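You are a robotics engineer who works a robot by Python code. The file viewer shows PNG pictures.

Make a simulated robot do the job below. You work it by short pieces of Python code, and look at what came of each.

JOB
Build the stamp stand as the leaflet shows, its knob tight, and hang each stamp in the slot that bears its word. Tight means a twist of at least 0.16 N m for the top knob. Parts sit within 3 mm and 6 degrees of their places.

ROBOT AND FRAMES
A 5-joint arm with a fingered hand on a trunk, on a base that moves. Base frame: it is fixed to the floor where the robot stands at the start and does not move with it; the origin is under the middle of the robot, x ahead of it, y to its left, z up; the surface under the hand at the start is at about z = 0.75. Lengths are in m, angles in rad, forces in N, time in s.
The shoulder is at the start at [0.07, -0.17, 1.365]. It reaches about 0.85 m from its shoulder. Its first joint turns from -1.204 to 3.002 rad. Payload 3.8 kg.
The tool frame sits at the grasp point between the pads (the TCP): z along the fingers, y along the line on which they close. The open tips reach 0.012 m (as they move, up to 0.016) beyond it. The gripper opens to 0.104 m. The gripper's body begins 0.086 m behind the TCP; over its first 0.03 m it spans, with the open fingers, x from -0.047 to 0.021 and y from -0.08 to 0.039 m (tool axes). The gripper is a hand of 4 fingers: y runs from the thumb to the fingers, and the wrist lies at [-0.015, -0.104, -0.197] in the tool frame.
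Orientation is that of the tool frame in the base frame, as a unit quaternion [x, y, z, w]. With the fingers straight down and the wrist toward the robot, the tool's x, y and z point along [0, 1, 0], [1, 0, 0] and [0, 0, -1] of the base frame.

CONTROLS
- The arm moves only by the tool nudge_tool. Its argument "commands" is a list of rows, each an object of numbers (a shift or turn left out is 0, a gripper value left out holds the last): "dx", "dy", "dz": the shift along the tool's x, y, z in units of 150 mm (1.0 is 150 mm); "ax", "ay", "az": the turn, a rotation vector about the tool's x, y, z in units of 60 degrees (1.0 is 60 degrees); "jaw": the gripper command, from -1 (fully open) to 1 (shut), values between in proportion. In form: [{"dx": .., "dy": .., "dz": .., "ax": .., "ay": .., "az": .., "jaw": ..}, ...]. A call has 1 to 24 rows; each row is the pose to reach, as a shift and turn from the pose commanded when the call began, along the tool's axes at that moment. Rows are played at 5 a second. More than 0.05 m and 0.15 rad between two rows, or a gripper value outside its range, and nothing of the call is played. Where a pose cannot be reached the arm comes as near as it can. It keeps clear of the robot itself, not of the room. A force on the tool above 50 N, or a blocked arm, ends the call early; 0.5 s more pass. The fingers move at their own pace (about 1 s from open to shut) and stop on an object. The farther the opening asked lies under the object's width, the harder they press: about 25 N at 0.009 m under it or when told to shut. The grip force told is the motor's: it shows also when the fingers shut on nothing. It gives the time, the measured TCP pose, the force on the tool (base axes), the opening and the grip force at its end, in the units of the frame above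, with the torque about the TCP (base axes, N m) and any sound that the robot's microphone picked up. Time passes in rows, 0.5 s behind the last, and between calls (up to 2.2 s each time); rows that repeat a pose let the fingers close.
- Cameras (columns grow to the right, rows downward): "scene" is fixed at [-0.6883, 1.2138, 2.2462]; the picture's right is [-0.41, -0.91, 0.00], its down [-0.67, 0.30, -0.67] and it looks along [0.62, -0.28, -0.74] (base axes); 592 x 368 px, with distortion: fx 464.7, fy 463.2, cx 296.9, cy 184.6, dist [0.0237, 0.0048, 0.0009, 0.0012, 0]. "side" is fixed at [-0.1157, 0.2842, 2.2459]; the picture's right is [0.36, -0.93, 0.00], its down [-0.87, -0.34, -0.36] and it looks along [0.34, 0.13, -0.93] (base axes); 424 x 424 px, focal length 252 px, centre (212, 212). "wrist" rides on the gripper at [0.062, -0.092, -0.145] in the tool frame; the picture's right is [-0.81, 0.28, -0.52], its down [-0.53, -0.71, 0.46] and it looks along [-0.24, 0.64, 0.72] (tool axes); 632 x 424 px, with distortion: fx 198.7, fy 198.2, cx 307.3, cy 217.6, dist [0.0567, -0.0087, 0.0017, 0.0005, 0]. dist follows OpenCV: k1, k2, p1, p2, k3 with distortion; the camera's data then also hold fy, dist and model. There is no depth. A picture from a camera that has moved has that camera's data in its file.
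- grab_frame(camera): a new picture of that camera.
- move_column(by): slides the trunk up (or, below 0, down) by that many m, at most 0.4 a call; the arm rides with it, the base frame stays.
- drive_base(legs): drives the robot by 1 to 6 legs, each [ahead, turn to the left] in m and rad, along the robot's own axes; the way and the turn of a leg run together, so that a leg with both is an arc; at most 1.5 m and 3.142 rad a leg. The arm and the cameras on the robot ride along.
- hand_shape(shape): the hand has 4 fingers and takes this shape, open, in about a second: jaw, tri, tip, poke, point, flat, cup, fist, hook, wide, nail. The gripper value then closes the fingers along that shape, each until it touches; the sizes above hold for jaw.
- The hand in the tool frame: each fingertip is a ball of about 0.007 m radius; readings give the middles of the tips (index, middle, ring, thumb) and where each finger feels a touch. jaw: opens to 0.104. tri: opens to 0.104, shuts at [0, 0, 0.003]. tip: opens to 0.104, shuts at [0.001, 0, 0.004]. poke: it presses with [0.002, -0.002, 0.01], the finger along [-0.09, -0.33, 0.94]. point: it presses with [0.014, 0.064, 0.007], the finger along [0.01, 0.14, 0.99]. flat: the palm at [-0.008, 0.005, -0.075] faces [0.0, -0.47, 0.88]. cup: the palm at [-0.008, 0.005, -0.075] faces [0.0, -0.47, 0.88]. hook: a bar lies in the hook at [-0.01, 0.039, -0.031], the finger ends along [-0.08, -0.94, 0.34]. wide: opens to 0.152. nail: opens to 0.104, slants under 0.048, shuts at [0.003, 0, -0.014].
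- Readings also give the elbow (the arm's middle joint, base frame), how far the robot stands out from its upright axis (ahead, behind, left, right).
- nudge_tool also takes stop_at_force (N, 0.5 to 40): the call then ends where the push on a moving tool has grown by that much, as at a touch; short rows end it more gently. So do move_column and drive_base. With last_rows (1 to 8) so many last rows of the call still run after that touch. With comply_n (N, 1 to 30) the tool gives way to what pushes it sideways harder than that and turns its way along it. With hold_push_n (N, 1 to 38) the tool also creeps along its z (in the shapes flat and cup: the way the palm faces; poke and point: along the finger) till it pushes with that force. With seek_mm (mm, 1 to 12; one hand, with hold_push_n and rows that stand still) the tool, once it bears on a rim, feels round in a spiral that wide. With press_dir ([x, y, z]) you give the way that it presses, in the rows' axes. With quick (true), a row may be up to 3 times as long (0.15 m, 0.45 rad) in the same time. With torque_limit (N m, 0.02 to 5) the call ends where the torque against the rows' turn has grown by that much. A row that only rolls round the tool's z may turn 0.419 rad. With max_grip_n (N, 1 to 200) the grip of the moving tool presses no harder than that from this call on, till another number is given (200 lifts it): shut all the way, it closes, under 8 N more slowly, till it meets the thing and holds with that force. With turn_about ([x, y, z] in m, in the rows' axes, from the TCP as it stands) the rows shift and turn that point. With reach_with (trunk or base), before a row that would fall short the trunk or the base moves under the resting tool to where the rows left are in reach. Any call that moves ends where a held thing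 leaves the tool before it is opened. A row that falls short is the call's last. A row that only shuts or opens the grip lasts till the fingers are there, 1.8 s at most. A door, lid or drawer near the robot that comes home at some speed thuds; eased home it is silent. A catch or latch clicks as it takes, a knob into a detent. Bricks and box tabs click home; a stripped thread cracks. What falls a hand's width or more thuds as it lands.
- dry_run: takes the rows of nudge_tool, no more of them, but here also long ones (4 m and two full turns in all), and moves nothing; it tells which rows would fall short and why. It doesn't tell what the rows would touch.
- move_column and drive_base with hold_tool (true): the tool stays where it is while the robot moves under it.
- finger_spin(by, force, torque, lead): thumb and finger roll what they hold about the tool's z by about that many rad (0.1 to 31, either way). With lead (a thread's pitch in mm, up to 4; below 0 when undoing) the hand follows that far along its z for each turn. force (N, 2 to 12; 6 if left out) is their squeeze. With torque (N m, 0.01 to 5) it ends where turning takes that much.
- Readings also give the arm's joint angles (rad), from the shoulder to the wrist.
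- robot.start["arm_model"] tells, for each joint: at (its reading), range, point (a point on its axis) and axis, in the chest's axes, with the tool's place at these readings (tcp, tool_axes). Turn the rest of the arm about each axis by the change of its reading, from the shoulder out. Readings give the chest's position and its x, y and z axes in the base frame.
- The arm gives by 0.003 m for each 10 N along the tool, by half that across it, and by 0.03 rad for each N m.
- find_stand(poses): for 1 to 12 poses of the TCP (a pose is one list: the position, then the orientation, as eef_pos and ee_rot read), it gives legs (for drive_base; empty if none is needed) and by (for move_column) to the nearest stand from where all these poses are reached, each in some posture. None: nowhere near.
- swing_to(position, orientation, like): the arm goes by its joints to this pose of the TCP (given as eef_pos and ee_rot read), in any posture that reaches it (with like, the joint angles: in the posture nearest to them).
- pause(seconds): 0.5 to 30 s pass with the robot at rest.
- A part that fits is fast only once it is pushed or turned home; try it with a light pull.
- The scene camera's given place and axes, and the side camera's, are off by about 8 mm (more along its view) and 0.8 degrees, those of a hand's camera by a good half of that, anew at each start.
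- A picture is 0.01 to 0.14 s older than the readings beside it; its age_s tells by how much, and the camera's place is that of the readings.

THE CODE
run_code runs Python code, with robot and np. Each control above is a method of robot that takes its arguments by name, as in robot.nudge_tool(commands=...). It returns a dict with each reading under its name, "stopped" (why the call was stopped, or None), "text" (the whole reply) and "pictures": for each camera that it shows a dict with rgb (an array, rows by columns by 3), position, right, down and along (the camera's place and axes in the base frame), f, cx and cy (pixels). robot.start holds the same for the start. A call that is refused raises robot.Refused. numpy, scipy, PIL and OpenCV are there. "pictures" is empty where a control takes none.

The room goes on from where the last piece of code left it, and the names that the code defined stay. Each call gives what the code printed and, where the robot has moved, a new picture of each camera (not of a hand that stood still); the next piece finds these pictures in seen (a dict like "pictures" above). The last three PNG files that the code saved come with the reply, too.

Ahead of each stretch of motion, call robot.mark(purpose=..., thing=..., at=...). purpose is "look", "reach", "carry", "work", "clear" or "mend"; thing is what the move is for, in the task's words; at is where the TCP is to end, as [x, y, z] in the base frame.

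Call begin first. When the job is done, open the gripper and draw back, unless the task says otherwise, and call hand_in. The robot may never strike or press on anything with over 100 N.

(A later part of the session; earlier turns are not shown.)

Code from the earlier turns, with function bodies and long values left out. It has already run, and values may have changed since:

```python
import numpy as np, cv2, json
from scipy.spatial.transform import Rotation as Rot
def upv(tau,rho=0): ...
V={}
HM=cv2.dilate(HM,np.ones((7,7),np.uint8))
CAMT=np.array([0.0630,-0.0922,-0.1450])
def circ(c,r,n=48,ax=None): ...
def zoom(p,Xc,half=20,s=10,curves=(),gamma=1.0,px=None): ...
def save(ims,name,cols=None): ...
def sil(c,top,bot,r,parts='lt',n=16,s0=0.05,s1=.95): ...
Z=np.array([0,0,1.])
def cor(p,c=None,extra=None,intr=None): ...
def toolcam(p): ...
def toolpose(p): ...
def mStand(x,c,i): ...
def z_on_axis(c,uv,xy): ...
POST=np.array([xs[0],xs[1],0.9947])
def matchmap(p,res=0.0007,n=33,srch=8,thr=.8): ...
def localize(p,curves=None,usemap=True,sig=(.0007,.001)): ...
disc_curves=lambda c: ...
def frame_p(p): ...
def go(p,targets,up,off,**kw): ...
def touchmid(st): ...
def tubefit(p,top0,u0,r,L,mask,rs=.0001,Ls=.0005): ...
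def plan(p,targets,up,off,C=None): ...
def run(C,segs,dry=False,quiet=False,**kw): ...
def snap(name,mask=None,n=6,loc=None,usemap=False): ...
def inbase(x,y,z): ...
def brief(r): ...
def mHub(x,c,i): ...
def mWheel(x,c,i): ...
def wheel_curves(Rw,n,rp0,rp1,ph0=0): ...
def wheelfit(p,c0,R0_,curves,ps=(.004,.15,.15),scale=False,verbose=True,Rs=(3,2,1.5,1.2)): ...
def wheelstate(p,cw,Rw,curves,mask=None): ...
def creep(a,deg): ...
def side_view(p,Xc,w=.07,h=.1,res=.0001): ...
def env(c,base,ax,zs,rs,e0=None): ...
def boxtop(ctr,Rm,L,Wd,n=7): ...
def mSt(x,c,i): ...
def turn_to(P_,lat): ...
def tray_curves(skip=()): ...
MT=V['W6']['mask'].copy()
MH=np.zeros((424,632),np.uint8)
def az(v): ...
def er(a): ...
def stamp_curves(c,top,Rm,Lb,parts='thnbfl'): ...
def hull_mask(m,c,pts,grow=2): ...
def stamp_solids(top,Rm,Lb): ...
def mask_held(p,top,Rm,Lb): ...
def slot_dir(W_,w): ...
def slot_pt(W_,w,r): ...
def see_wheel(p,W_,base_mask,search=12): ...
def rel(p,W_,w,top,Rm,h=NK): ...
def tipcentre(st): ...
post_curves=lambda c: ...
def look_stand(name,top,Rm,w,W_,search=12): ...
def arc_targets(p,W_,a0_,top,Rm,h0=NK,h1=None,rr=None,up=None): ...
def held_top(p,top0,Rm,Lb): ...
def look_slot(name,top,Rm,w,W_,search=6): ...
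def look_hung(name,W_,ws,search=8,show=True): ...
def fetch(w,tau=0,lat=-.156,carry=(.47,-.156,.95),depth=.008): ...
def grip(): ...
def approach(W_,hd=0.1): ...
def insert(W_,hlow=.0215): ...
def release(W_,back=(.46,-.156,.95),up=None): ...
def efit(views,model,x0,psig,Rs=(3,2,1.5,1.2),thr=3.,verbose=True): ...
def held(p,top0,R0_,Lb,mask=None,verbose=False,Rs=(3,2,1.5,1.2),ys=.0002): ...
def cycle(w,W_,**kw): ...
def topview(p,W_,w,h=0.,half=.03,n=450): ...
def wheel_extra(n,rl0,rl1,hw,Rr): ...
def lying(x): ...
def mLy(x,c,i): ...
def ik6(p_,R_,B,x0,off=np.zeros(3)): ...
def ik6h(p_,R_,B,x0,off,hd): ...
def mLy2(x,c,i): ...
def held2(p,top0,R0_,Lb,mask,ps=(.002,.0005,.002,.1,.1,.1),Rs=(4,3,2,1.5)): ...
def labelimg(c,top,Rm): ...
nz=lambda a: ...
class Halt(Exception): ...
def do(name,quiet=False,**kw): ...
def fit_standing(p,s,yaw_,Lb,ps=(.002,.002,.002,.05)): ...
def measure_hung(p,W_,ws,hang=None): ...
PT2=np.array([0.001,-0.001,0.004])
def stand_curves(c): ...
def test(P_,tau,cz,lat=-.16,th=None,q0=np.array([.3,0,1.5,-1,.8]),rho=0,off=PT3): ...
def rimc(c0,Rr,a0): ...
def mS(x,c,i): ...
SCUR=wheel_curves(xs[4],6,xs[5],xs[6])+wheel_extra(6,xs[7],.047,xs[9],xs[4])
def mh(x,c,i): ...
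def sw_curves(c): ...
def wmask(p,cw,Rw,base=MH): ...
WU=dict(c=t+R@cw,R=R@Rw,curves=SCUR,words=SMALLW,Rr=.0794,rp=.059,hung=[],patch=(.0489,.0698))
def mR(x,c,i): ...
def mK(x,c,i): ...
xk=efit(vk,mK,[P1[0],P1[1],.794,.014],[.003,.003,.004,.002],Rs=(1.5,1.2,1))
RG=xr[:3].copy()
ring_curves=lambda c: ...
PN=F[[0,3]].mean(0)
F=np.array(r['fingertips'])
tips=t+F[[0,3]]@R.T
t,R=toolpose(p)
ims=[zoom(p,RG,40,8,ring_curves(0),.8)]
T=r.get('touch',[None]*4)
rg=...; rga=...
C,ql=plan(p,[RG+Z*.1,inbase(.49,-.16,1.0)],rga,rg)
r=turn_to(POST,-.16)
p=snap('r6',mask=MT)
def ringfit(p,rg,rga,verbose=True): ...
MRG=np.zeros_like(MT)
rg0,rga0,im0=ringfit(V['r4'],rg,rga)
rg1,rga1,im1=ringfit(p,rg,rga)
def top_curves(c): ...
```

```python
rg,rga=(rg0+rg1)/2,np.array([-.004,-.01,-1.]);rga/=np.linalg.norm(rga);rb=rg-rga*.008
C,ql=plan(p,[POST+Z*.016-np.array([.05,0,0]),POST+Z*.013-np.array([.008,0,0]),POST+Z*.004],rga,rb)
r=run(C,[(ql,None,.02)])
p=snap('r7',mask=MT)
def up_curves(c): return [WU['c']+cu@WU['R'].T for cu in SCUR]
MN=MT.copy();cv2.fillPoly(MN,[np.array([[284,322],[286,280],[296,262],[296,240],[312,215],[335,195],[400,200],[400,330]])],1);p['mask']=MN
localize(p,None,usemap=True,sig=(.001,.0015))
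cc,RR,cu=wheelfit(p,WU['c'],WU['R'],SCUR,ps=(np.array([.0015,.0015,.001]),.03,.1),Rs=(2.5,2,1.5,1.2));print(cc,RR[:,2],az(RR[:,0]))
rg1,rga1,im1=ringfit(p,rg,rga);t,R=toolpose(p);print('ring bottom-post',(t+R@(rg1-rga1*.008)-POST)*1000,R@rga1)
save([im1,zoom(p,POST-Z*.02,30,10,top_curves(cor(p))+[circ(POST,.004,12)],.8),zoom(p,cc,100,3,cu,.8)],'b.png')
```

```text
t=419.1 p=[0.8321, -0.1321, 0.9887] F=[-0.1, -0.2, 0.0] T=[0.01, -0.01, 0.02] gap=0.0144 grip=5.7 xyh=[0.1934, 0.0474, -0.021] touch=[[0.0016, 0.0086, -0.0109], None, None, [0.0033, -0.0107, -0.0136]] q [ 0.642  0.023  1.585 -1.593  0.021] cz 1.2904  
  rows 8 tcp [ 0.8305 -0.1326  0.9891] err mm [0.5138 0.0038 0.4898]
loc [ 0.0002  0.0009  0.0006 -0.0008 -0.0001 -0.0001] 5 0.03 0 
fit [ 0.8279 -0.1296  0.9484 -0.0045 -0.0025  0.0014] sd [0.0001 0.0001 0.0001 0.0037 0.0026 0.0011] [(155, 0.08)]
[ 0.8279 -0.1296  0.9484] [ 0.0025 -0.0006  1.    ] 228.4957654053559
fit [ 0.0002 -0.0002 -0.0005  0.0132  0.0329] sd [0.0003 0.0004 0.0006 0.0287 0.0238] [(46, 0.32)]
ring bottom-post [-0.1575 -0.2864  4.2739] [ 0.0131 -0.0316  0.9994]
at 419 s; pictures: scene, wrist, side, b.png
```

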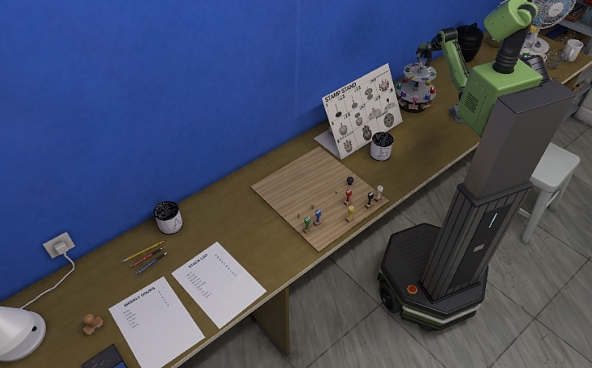

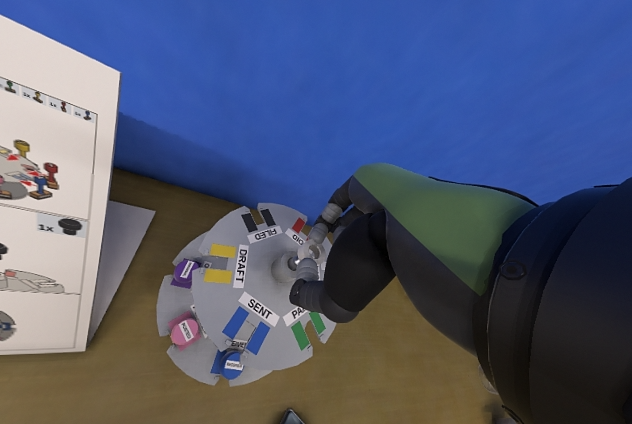

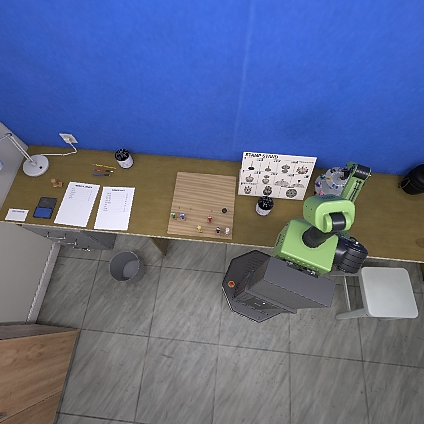

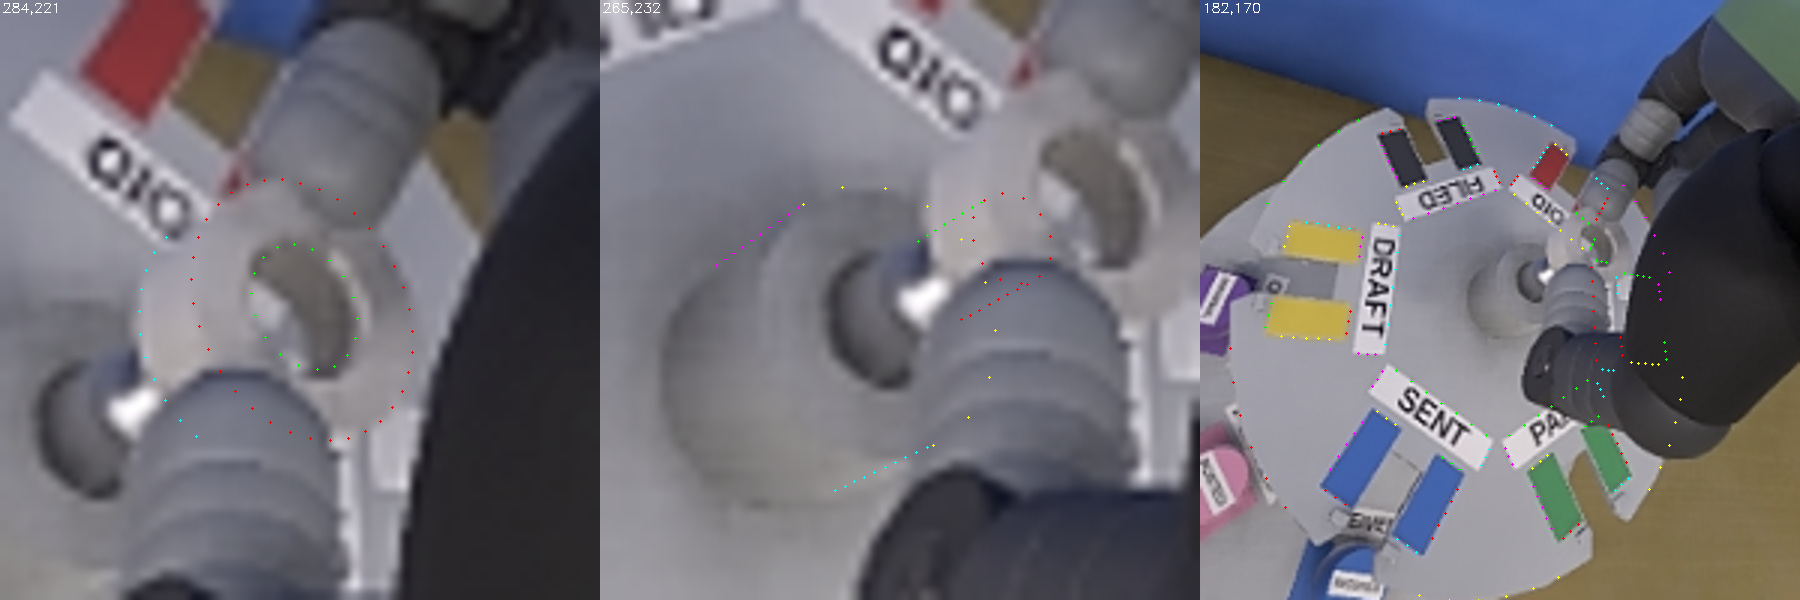

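```python
rb=rg-rga*.008;t,R=toolpose(p);Pw=t+R@rb;print(Pw)
C,ql=plan(p,[np.r_[Pw[:2]+[-.0002,0],.985],np.r_[Pw[:2]+[-.0002,0],.9695]],R.T@Z,rb)
r=run(C,[(ql,None,.004)],stop_at_force=2.2)
print(r['fingertips'],r.get('touch'))
p=snap('r8',mask=MN);localize(p,up_curves,usemap=True,sig=(.001,.0015))
rg1,rga1,im1=ringfit(p,rg,rga);t,R=toolpose(p);print('ring bottom-post',(t+R@(rg1-rga1*.008)-POST)*1000,R@rga1)
save([im1,zoom(p,POST-Z*.02,30,10,top_curves(cor(p))+[circ(POST,.004,12)],.8)],'b.png')
```

```text
[ 0.8286 -0.1302  0.9984]
t=421.4 p=[0.8309, -0.1321, 0.9616] F=[0.4, -1.1, -0.2] T=[-0.04, 0.02, 0.02] gap=0.0147 grip=5.7 xyh=[0.1934, 0.0474, -0.021] touch=[[0.0005, 0.0087, -0.0105], None, None, [0.0024, -0.0109, -0.0132]] q [ 0.602  0.023  1.555 -1.524  0.021] cz 1.2904 STOP: stopped in row 8: the force on the tool changed by as much as was asked; the commanded pose now lies on the row's line, as far along as the tool got {'stopped in row 8': "the force on the tool changed by as much as was asked; the commanded pose now lies on the row's line, as far along as the tool got"}
  rows 8 tcp [ 0.83   -0.1332  0.9607] err mm [0.1517 0.2763 1.317 ]
[[0.0039, 0.0137, -0.0138], [-0.0094, -0.0024, -0.0588], [-0.0251, -0.0047, -0.0658], [0.0032, -0.017, -0.0139]] [[0.0005, 0.0087, -0.0105], None, None, [0.0024, -0.0109, -0.0132]]
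loc [-0.0004 -0.0015 -0.0011  0.0003  0.0013 -0.    ] 2 0.92 138 0.13
fit [ 0.0005 -0.0007 -0.0007 -0.0512 -0.0274] sd [0.0003 0.0004 0.0006 0.0291 0.0238] [(40, 0.18)]
ring bottom-post [  0.2573   0.9658 -21.7931] [-0.0486  0.033   0.9983]
at 421 s; pictures: scene, wrist, side, b.png
```

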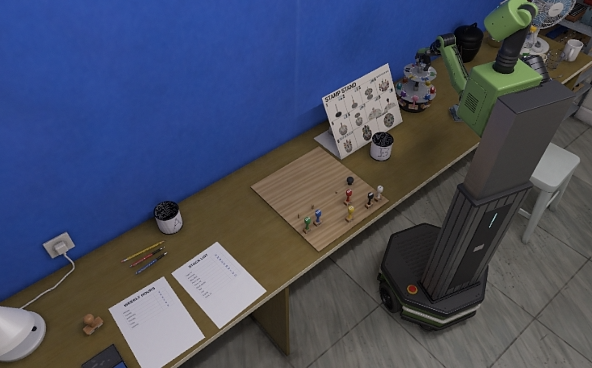

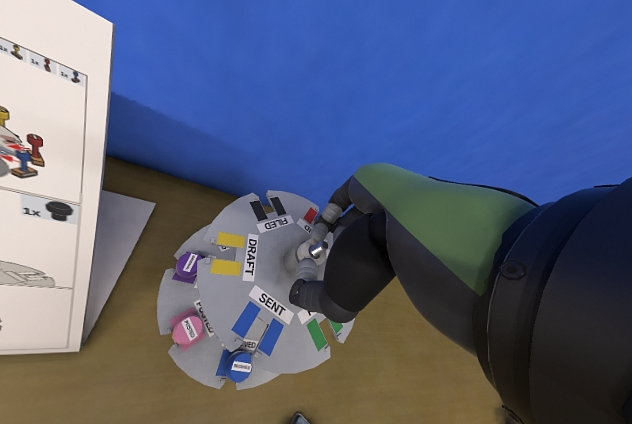

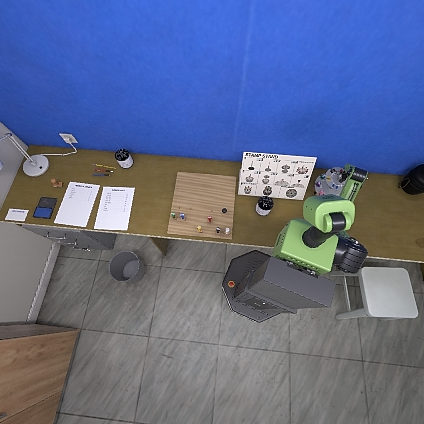

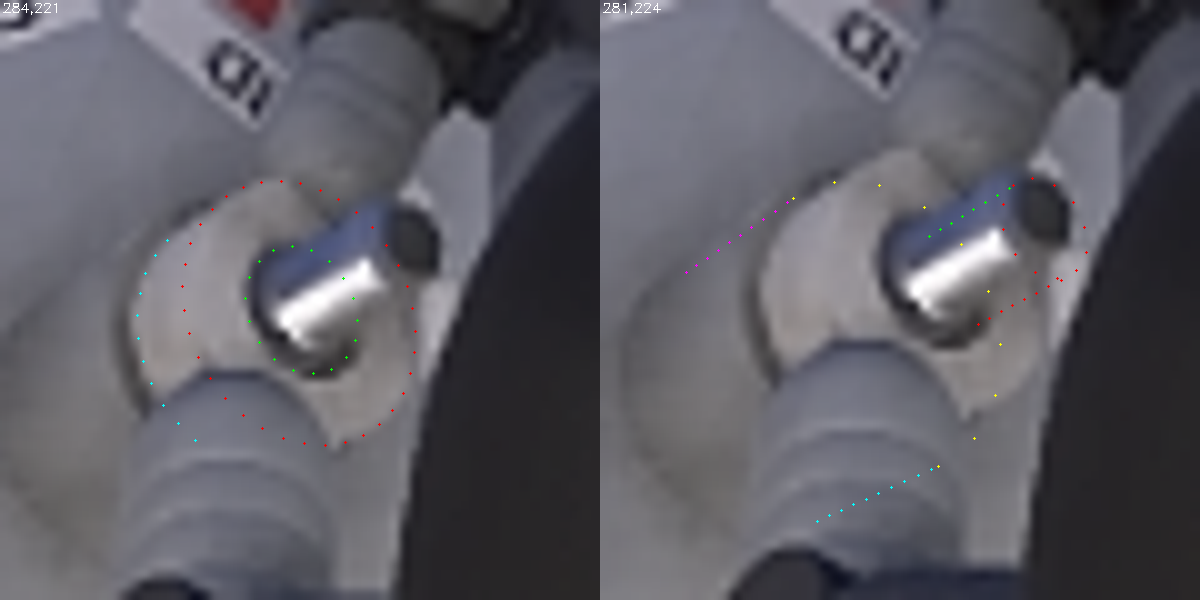

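```python
t,R=toolpose(p);Pw=t+R@PN
bk=inbase(.46,-.16,.985)
C,ql=plan(p,[Pw+Z*.036,Pw+Z*.045-np.array([.05,0,0]),bk],upv(0),PN)
robot.mark(purpose='clear',thing='white ring',at=[float(v) for v in bk-Z*.015])
r=run(C,[('wait',2,.034),(ql[:1],.034,.014),(ql[1:],.04,.03)])
p=snap('r9',mask=MN);localize(p,up_curves,usemap=True,sig=(.001,.0015))
V['r5']['ext']=None;localize(V['r5'],tray_curves(),usemap=False,sig=(.0012,.0015))
ims=[zoom(p,POST-Z*.02,25,10,[circ(np.r_[POST[:2],.979],.011,30)],.8)]+[zoom(V[k],xk[:3]-Z*.005,50,5,[],.5) for k in('r2','r3')]
save(ims,'b.png')
```

```text
t=425.1 p=[0.6505, -0.1236, 0.9682] F=[-0.1, -0.4, -0.2] T=[0.02, -0.02, 0.0] gap=0.04 grip=0.0 xyh=[0.1934, 0.0474, -0.021] q [ 0.171  0.024  2.3   -1.827  0.045] cz 1.2904  
  rows 12 tcp [ 0.6493 -0.1234  0.9682] err mm [-1.6116 -0.1658 -1.3522]
loc [ 0.0018 -0.0015  0.0005 -0.0023 -0.0023 -0.0051] 50 0.11 175 0.31
loc [0.0004 0.0006 0.0003 0.0011 0.0015 0.0027] 0  179 0.2
at 425 s; pictures: scene, wrist, side, b.png
```

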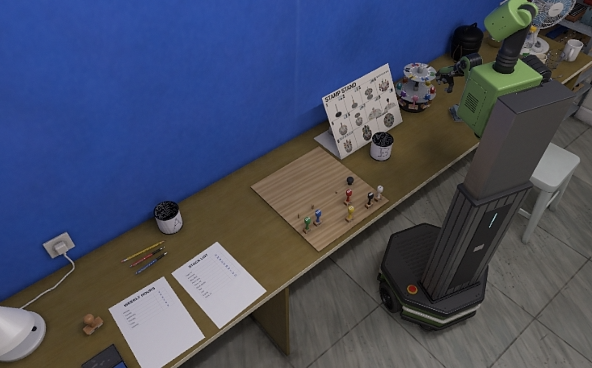

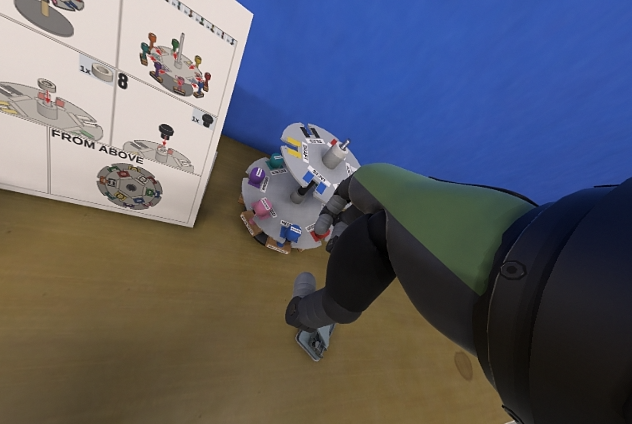

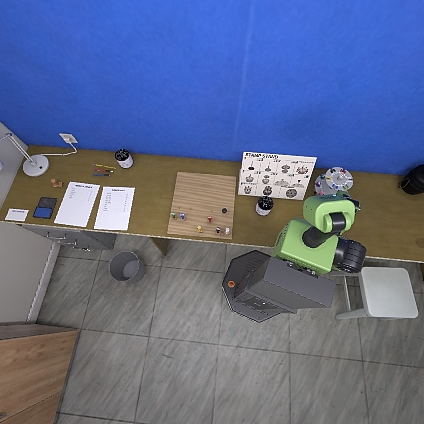

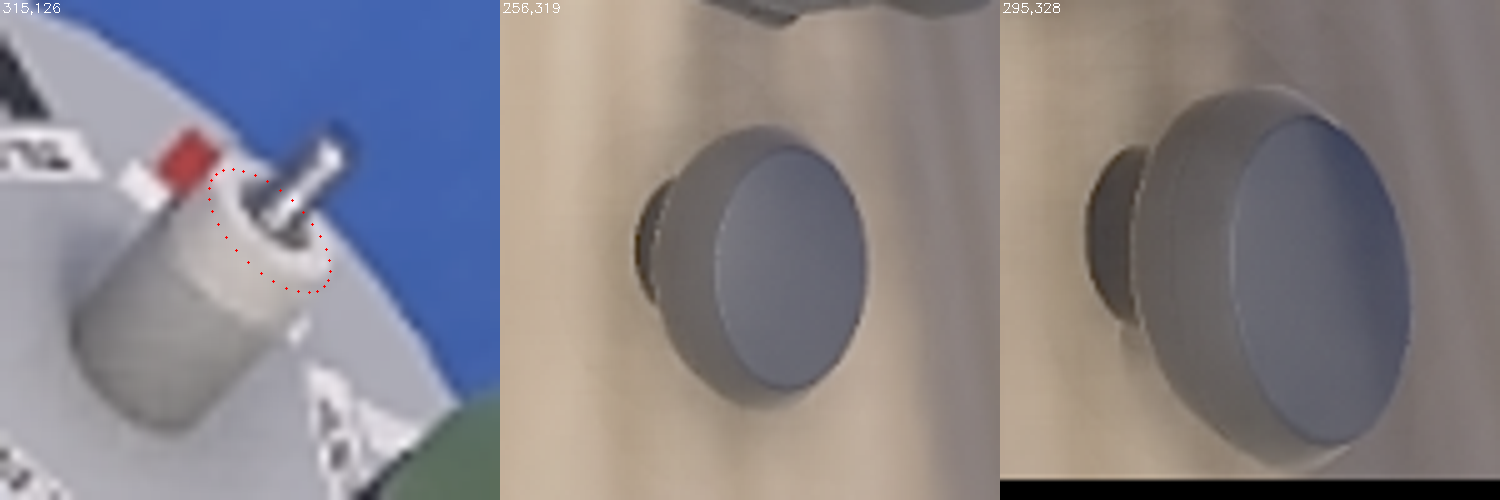

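```python
def arc_near(c,ctr,r,half=70,n=12):
    d=c['position']-ctr;a=np.arctan2(d[1],d[0])+np.radians(np.linspace(-half,half,n));return ctr+r*np.c_[np.cos(a),np.sin(a),0*a]
def mK2(x,c,i):
    return [circ(np.r_[x[:3]],x[3],32),arc_near(c,np.r_[x[:2],x[4]],x[5],85,16),arc_near(c,np.r_[x[:2],x[6]],x[7],45,8)]
vk=[V[k] for k in ['r2','r3','r5','c_POSTED','b_POSTED']]
for k in ['r2','r3','r5']:
    V[k]['mask']=MN.copy()
xk2=efit(vk+[V['n1'],V['W3'],V['W17']],mK2,[.4571,.4404,.793,.0132,.783,.0155,.7635,.008],[.001,.001,.002,.001,.003,.001,.0004,.002],Rs=(4,3,2,1.5,1.2),thr=2)
save([zoom(p_,xk2[:3]-Z*.01,48,6,mK2(xk2,cor(p_),0),.5) for p_ in vk],'b.png',3)
```

```text
fit [0.4571 0.4404 0.7957 0.0127 0.7818 0.0149 0.7632 0.0093] sd [0.0001 0.     0.0001 0.     0.0002 0.0001 0.0003 0.0002] [(56, 0.2), (55, 0.38), (55, 0.26), (54, 0.24), (54, 0.18), (47, 0.27), (55, 0.18), (50, 0.35)]
at 425 s; pictures: b.png
```

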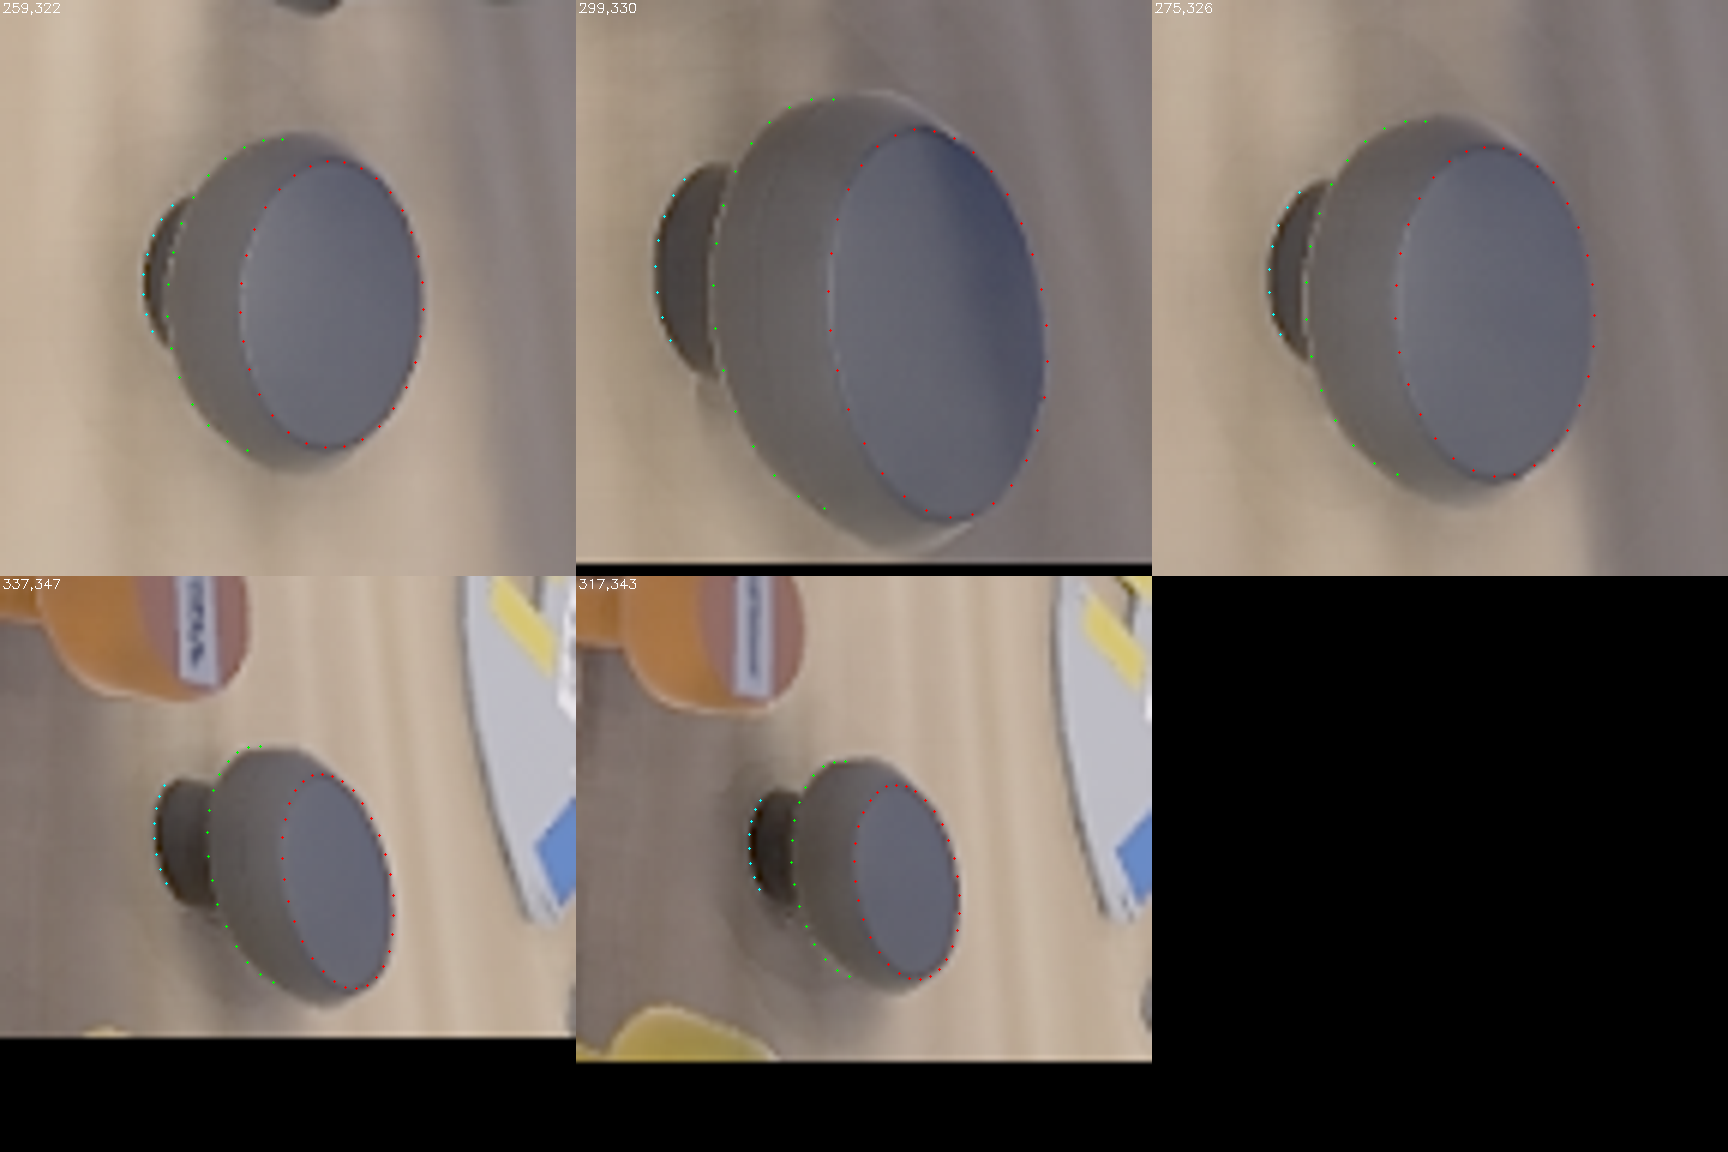

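```python
KT=xk2[:3].copy();G=KT-Z*.008
kn_curves=lambda c:mK2(xk2,c,0)
robot.mark(purpose='reach',thing='top knob',at=[float(v) for v in G+Z*.004])
r=do('hand_shape',shape='tip')
r=turn_to(KT,-.16)
p=snap('s1',mask=HM)
localize(p,lambda c:tray_curves()(c)+kn_curves(c),usemap=True,sig=(.0012,.0015))
C,ql=plan(p,[G+Z*.07,G+Z*.022],upv(0),PT2)
r=run(C,[(ql,.046,.028)])
print(r['fingertips'])
p=snap('s2',mask=V['W6']['mask']);localize(p,lambda c:tray_curves()(c)+kn_curves(c),usemap=False,sig=(.0012,.0015))
t,R=toolpose(p);F=np.array(r['fingertips']);tips=t+F[[0,3]]@R.T;print('pinch-knob',(t+R@PT2-G)*1000,'tips mid',(tips.mean(0)-G)*1000,R.T@Z)
save([zoom(p,KT,50,8,kn_curves(cor(p))+[tips],.6)],'b.png')
```

```text
t=426.0 p=[0.651, -0.1235, 0.9683] F=[-0.4, 0.1, 0.3] T=[0.03, 0.01, -0.03] gap=0.0998 grip=0.0 xyh=[0.1934, 0.0474, -0.021] q [ 0.173  0.024  2.299 -1.829  0.044] cz 1.2904  
t=429.6 p=[0.4616, 0.4574, 0.9665] F=[0.0, 0.7, -0.6] T=[0.02, 0.0, 0.02] gap=0.097 grip=0.1 xyh=[0.1906, 0.0491, 1.326] q [ 0.173  0.024  2.295 -1.826  0.044] cz 1.2904  
loc [ 0.0003  0.0015  0.0006  0.0026 -0.0007  0.0033] 8 0.08 340 0.24
t=434.8 p=[0.4555, 0.4407, 0.8123] F=[0.1, -0.6, 1.0] T=[0.05, -0.01, -0.03] gap=0.0453 grip=0.1 xyh=[0.1906, 0.0491, 1.326] q [-0.108  0.017  1.997 -1.244  0.024] cz 1.2904  
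  rows 6 tcp [0.4571 0.4416 0.8132] err mm [-1.1653  0.4652 -0.4348]
[[0.0, 0.03, 0.0044], [-0.0087, -0.0031, -0.047], [-0.0253, -0.0073, -0.0548], [0.0, -0.0308, 0.0028]]
loc [ 0.0005 -0.0001 -0.0004  0.0006  0.0005  0.0019] 0  303 0.2
pinch-knob [-0.9457  0.4711 22.2428] tips mid [ 0.1753  0.7911 22.644 ] [-0.0011  0.0001 -1.    ]
at 435 s; pictures: scene, wrist, side, b.png
```

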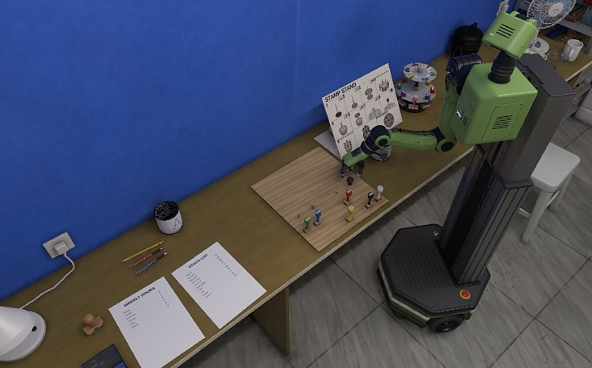

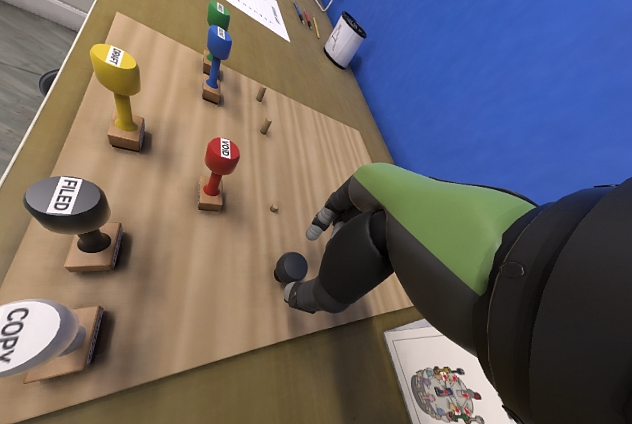

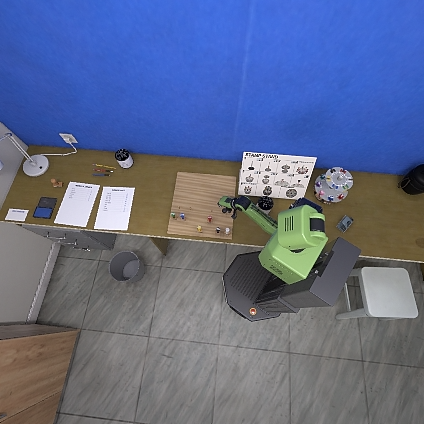

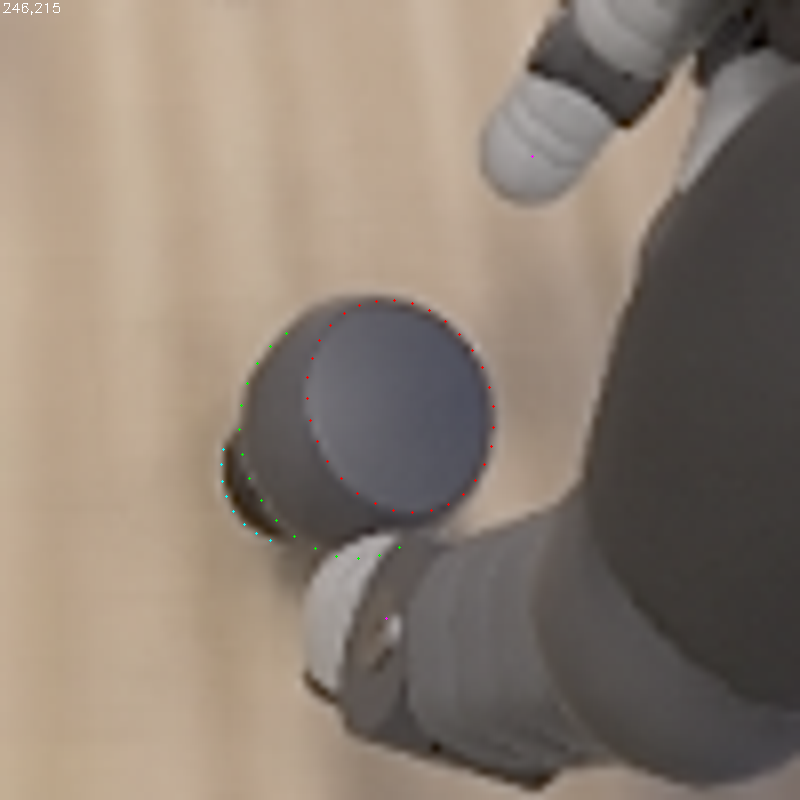

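```python
PK=np.array([.0004,-.001,.004]);G=KT-Z*.0083
C,ql=plan(p,[G],upv(0),PK)
r=run(C,[(ql,.044,.011),('wait',1,.04),('wait',2,'shut')],max_grip_n=10)
print(r['fingertips'],r.get('touch'))
MK=V['W6']['mask'].copy()
p=snap('s3',mask=MH,n=4);localize(p,lambda c:tray_curves()(c),usemap=False,sig=(.0012,.0015));t,R=toolpose(p)
print('pinch-knob',(t+R@PK-G)*1000)
ims=[zoom(p,KT,40,8,kn_curves(cor(p)),.6)]
T=r.get('touch',[None]*4)
if T[0] is not None and T[3] is not None:
    kt=R.T@(KT-t);ka=R.T@Z;print(kt,ka)
    robot.mark(purpose='carry',thing='top knob',at=[.8285,-.1294,1.02])
    C,ql=plan(p,[KT+Z*.03],ka,kt)
    r=run(C,[(ql,None,.009)])
    p=snap('s4',mask=MH);print(r['fingertips'],r.get('touch'))
    ims.append(zoom(toolcam(p),kt,40,8,[kt+circ(np.zeros(3),.0127,28)],.6))
save(ims,'b.png')
```

```text
t=437.4 p=[0.4558, 0.4417, 0.7911] F=[-0.3, 0.5, 1.4] Fm=[-0.11, -0.24, 0.21] T=[-0.06, 0.06, 0.0] gap=0.0272 grip=10.2 xyh=[0.1906, 0.0491, 1.326] touch=[[-0.0007, 0.015, 0.0049], None, None, [-0.0014, -0.0164, 0.0054]] q [-0.12   0.019  1.93  -1.168  0.026] cz 1.2904  
  rows 6 tcp [0.4577 0.4417 0.7924] err mm [-0.0077  0.4553  1.0169]
[[0.001, 0.0194, 0.0036], [-0.0076, -0.0038, -0.0538], [-0.0252, -0.006, -0.0614], [0.0001, -0.0215, 0.003]] [[-0.0007, 0.015, 0.0049], None, None, [-0.0014, -0.0164, 0.0054]]
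loc [-0.      0.001   0.0001  0.0019  0.0034  0.0024] 0  188 0.19
pinch-knob [0.6827 0.017  0.8752]
[ 0.001  -0.0012 -0.0034] [-0.0023  0.0004 -1.    ]
t=438.6 p=[0.4565, 0.4404, 0.8212] F=[-0.3, -0.2, 0.3] T=[-0.02, -0.02, 0.02] gap=0.0272 grip=9.5 xyh=[0.1906, 0.0491, 1.326] touch=[[0.0001, 0.0147, 0.0048], None, None, [-0.0008, -0.0167, 0.006]] q [-0.105  0.021  2.023 -1.272  0.028] cz 1.2904  
  rows 4 tcp [0.4588 0.4417 0.8226] err mm [0.3703 0.4101 0.3592]
[[0.001, 0.0194, 0.0036], [-0.0077, -0.003, -0.0586], [-0.0245, -0.0046, -0.067], [0.0001, -0.0215, 0.003]] [[0.0001, 0.0147, 0.0048], None, None, [-0.0008, -0.0167, 0.006]]
at 439 s; pictures: scene, wrist, side, b.png
```

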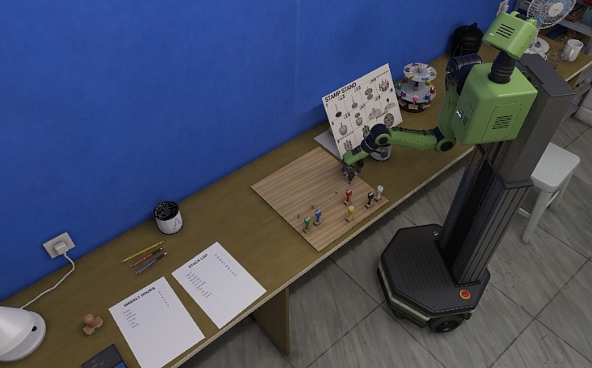

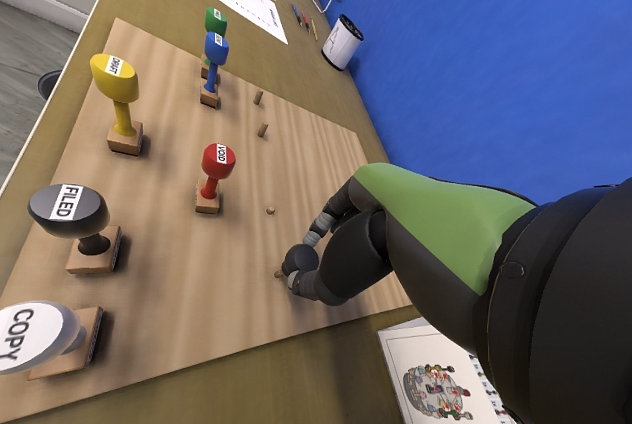

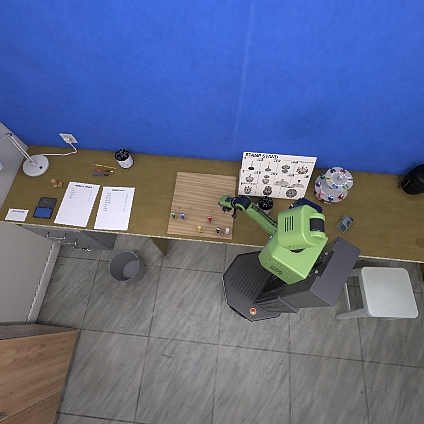

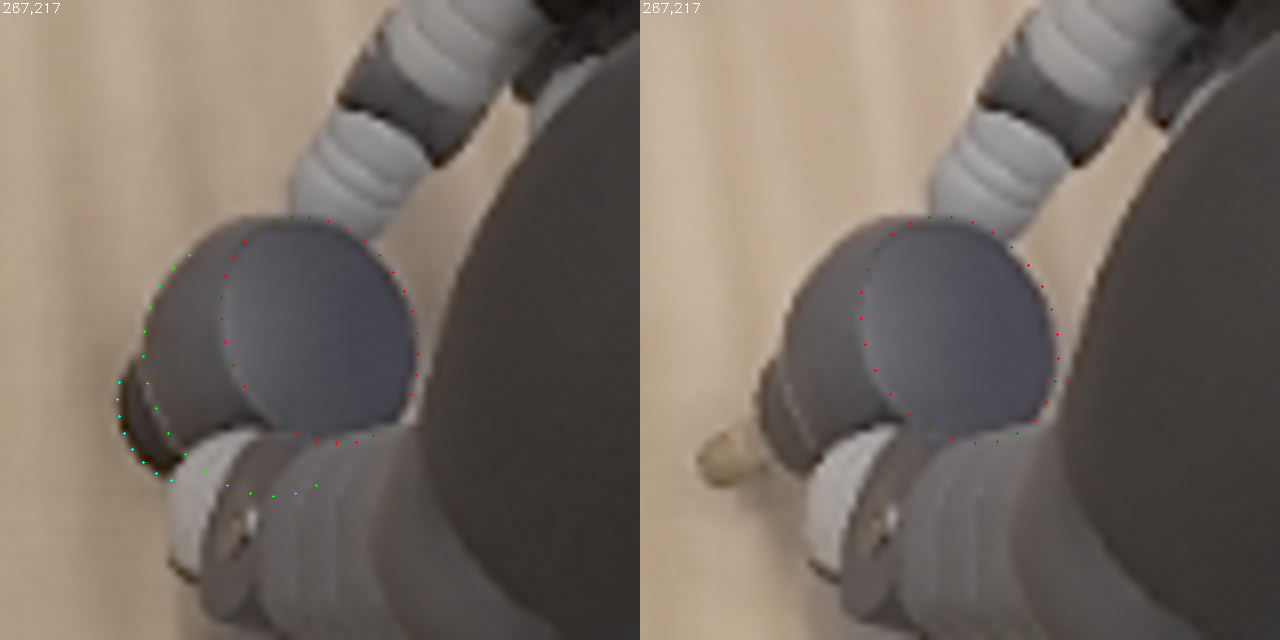

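```python
C,ql=plan(p,[KT+Z*.11,inbase(.505,-.16,1.01)],ka,kt)
r=run(C,[(ql,None,.028)])
r=turn_to(POST,-.16)
p=snap('s5',mask=MH)
MKN=np.zeros_like(MT)
cv2.fillPoly(MKN,[np.array([[287,276],[291,270],[297,269],[305,271],[320,268],[320,330],[285,330]]),np.array([[302,243],[308,243],[313,246],[330,225],[300,220]]),np.array([[321,250],[320,300],[400,290],[400,220],[330,220]])],1)
KH=.0325
def knobfit(p,kt,ka,verbose=True,ps=.06):
    tp=dict(toolcam(p),mask=MKN)
    def geo(x):
        a=Rot.from_rotvec([x[3],x[4],0]).as_matrix()@ka;e1=np.cross([0,1,0],a);e1/=np.linalg.norm(e1);return kt-ka*.008+x[:3]+a*.008,np.c_[e1,np.cross(a,e1),a]
    def m(x,c,i):
        t_,R_=geo(x);cl=dict(position=R_.T@(CAMT-t_))
        cs=[circ(np.zeros(3),.0127,36),arc_near(cl,-Z*.0139,.0149,80,16),arc_near(cl,-Z*KH,.0093,55,10)]
        return [t_+cu@R_.T for cu in cs]
    x=efit([tp],m,np.zeros(5),[.0007,.0003,.001,ps,ps],Rs=(2,1.5,1.2,1),verbose=verbose,thr=2);t_,R_=geo(x)
    return t_,R_[:,2],zoom(tp,kt-ka*.012,30,10,m(x,0,0),.6)
kt0,ka0,im0=knobfit(V['s3'],kt,ka);kt1,ka1,im1=knobfit(p,kt,ka)
print(kt0,ka0,kt0-ka0*KH,'|',kt1,ka1,kt1-ka1*KH,'|',kt-ka*KH)
MKW=MH.copy();cv2.circle(MKW,(300,262),24,1,-1);p['mask']=MKW
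localize(p,up_curves,usemap=True,sig=(.001,.0015))
save([im0,im1,zoom(p,POST-Z*.02,30,10,top_curves(cor(p))+[circ(POST,.004,12)],.8)],'b.png')
```

```text
t=441.0 p=[0.4702, 0.4998, 1.0045] F=[0.7, 0.4, -0.9] T=[0.01, -0.02, -0.02] gap=0.027 grip=9.6 xyh=[0.1906, 0.0491, 1.326] touch=[[0.0004, 0.0159, 0.0056], None, None, [-0.0008, -0.0152, 0.0054]] q [ 0.363  0.016  2.183 -1.902  0.024] cz 1.2904  
  rows 8 tcp [0.4697 0.5009 1.0054] err mm [-1.5953  1.3028 -1.1478]
t=444.6 p=[0.6928, -0.125, 1.0043] F=[-0.1, -0.4, 0.1] T=[-0.02, 0.0, 0.01] gap=0.0271 grip=9.7 xyh=[0.1951, 0.0478, -0.026] touch=[[0.0001, 0.016, 0.0045], None, None, [0.0006, -0.0166, 0.0049]] q [ 0.36   0.016  2.187 -1.902  0.024] cz 1.2904  
fit [ 0.0002 -0.0002  0.     -0.0022 -0.0206] sd [0.0002 0.0002 0.0004 0.0093 0.0095] [(46, 0.17)]
fit [ 0.0004 -0.     -0.0001  0.0033 -0.0144] sd [0.0002 0.0002 0.0004 0.0091 0.009 ] [(42, 0.11)]
[ 0.0014 -0.0014 -0.0034] [ 0.0182 -0.0019 -0.9998] [ 0.0008 -0.0014  0.0291] | [ 0.0016 -0.0012 -0.0036] [ 0.0121  0.0036 -0.9999] [ 0.0012 -0.0013  0.0289] | [ 0.0011 -0.0012  0.0291]
loc [ 0.001  -0.0003  0.0003 -0.0027 -0.0026 -0.0043] 48 0.08 143 0.3
at 445 s; pictures: scene, wrist, side, b.png
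```

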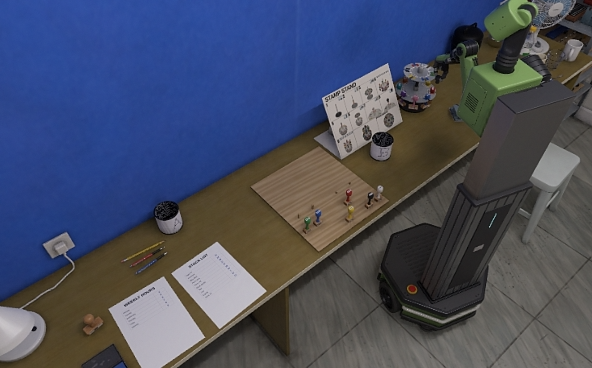

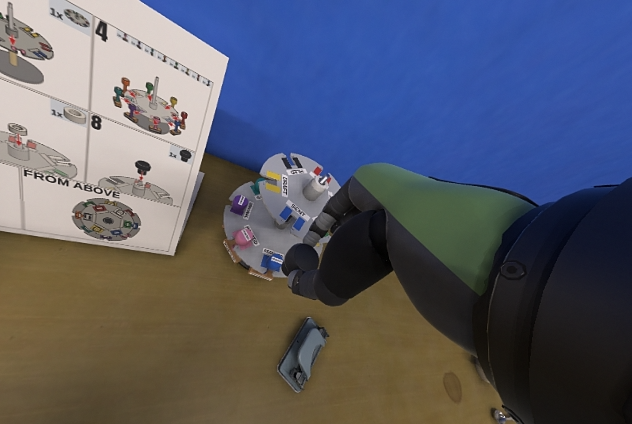

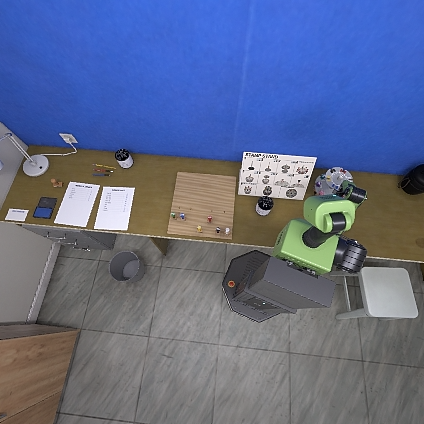

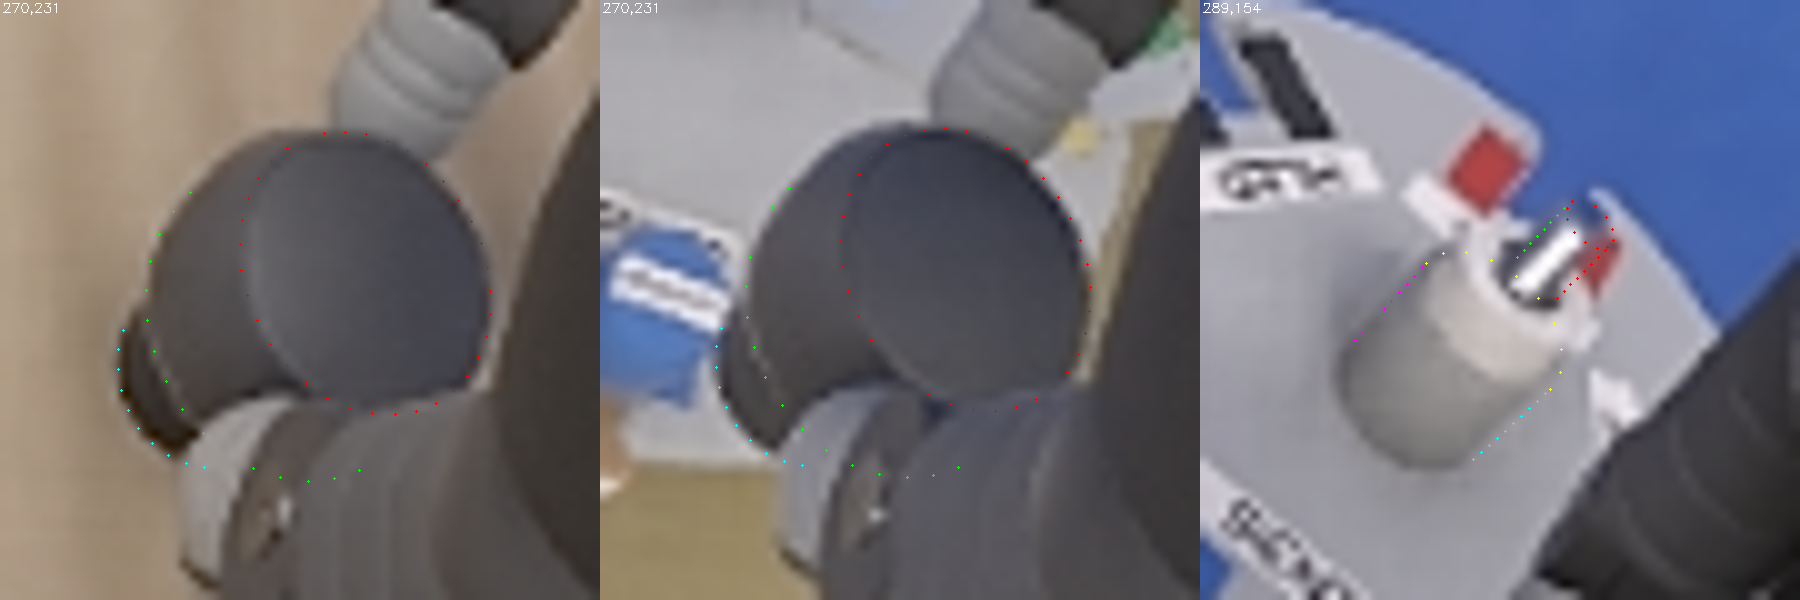

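```python
WU['c'],WU['R']=np.array([.8283,-.1295,.9484]),RR.copy()
p['ext']=None;localize(p,up_curves,usemap=True,sig=(.001,.0015))
kb=np.array([.0011,-.0013,.029]);ka=np.array([.004,.001,-1.]);ka/=np.linalg.norm(ka);kt=kb+ka*KH
C,ql=plan(p,[POST+Z*.012-np.array([.07,0,0]),POST+Z*.009-np.array([.01,0,0]),POST+Z*.003],ka,kb)
r=run(C,[(ql,None,.02)])
p=snap('s6',mask=MKW)
localize(p,up_curves,usemap=True,sig=(.001,.0015))
kt1,ka1,im1=knobfit(p,kt,ka);t,R=toolpose(p);print('knob bottom-post',(t+R@(kt1-ka1*KH)-POST)*1000,(t+R@kb-POST)*1000,R@ka1)
save([im1,zoom(p,POST-Z*.02,30,10,top_curves(cor(p))+[circ(POST,.004,12),circ(np.r_[POST[:2],.979],.011,30)],.8)],'b.png')
```

```text
loc [ 0.0008  0.0011 -0.0006 -0.0014 -0.0007 -0.0008] 48 0.04 145 0.18
t=446.7 p=[0.8316, -0.1295, 1.0258] F=[-0.6, -0.5, -0.3] T=[-0.01, 0.01, 0.0] gap=0.022 grip=4.6 xyh=[0.1951, 0.0478, -0.026] touch=[[-0.001, 0.0152, 0.0063], None, None, [-0.0006, -0.0154, 0.0056]] q [ 0.698  0.012  1.63  -1.682  0.03 ] cz 1.2904  
  rows 8 tcp [ 0.8289 -0.1281  1.0265] err mm [-0.7401  2.5725 -0.2072]
loc [ 0.002   0.0001  0.0013 -0.0004 -0.0011  0.0005] 10 0.06 187 0.12
fit [-0.0005 -0.0002  0.0011  0.0082 -0.0251] sd [0.0002 0.0002 0.0004 0.012  0.0095] [(41, 0.14)]
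knob bottom-post [-0.2015 -0.2704  1.6213] [0.288  0.8057 2.6782] [0.0112 0.0196 0.9997]
at 447 s; pictures: scene, wrist, side, b.png
```

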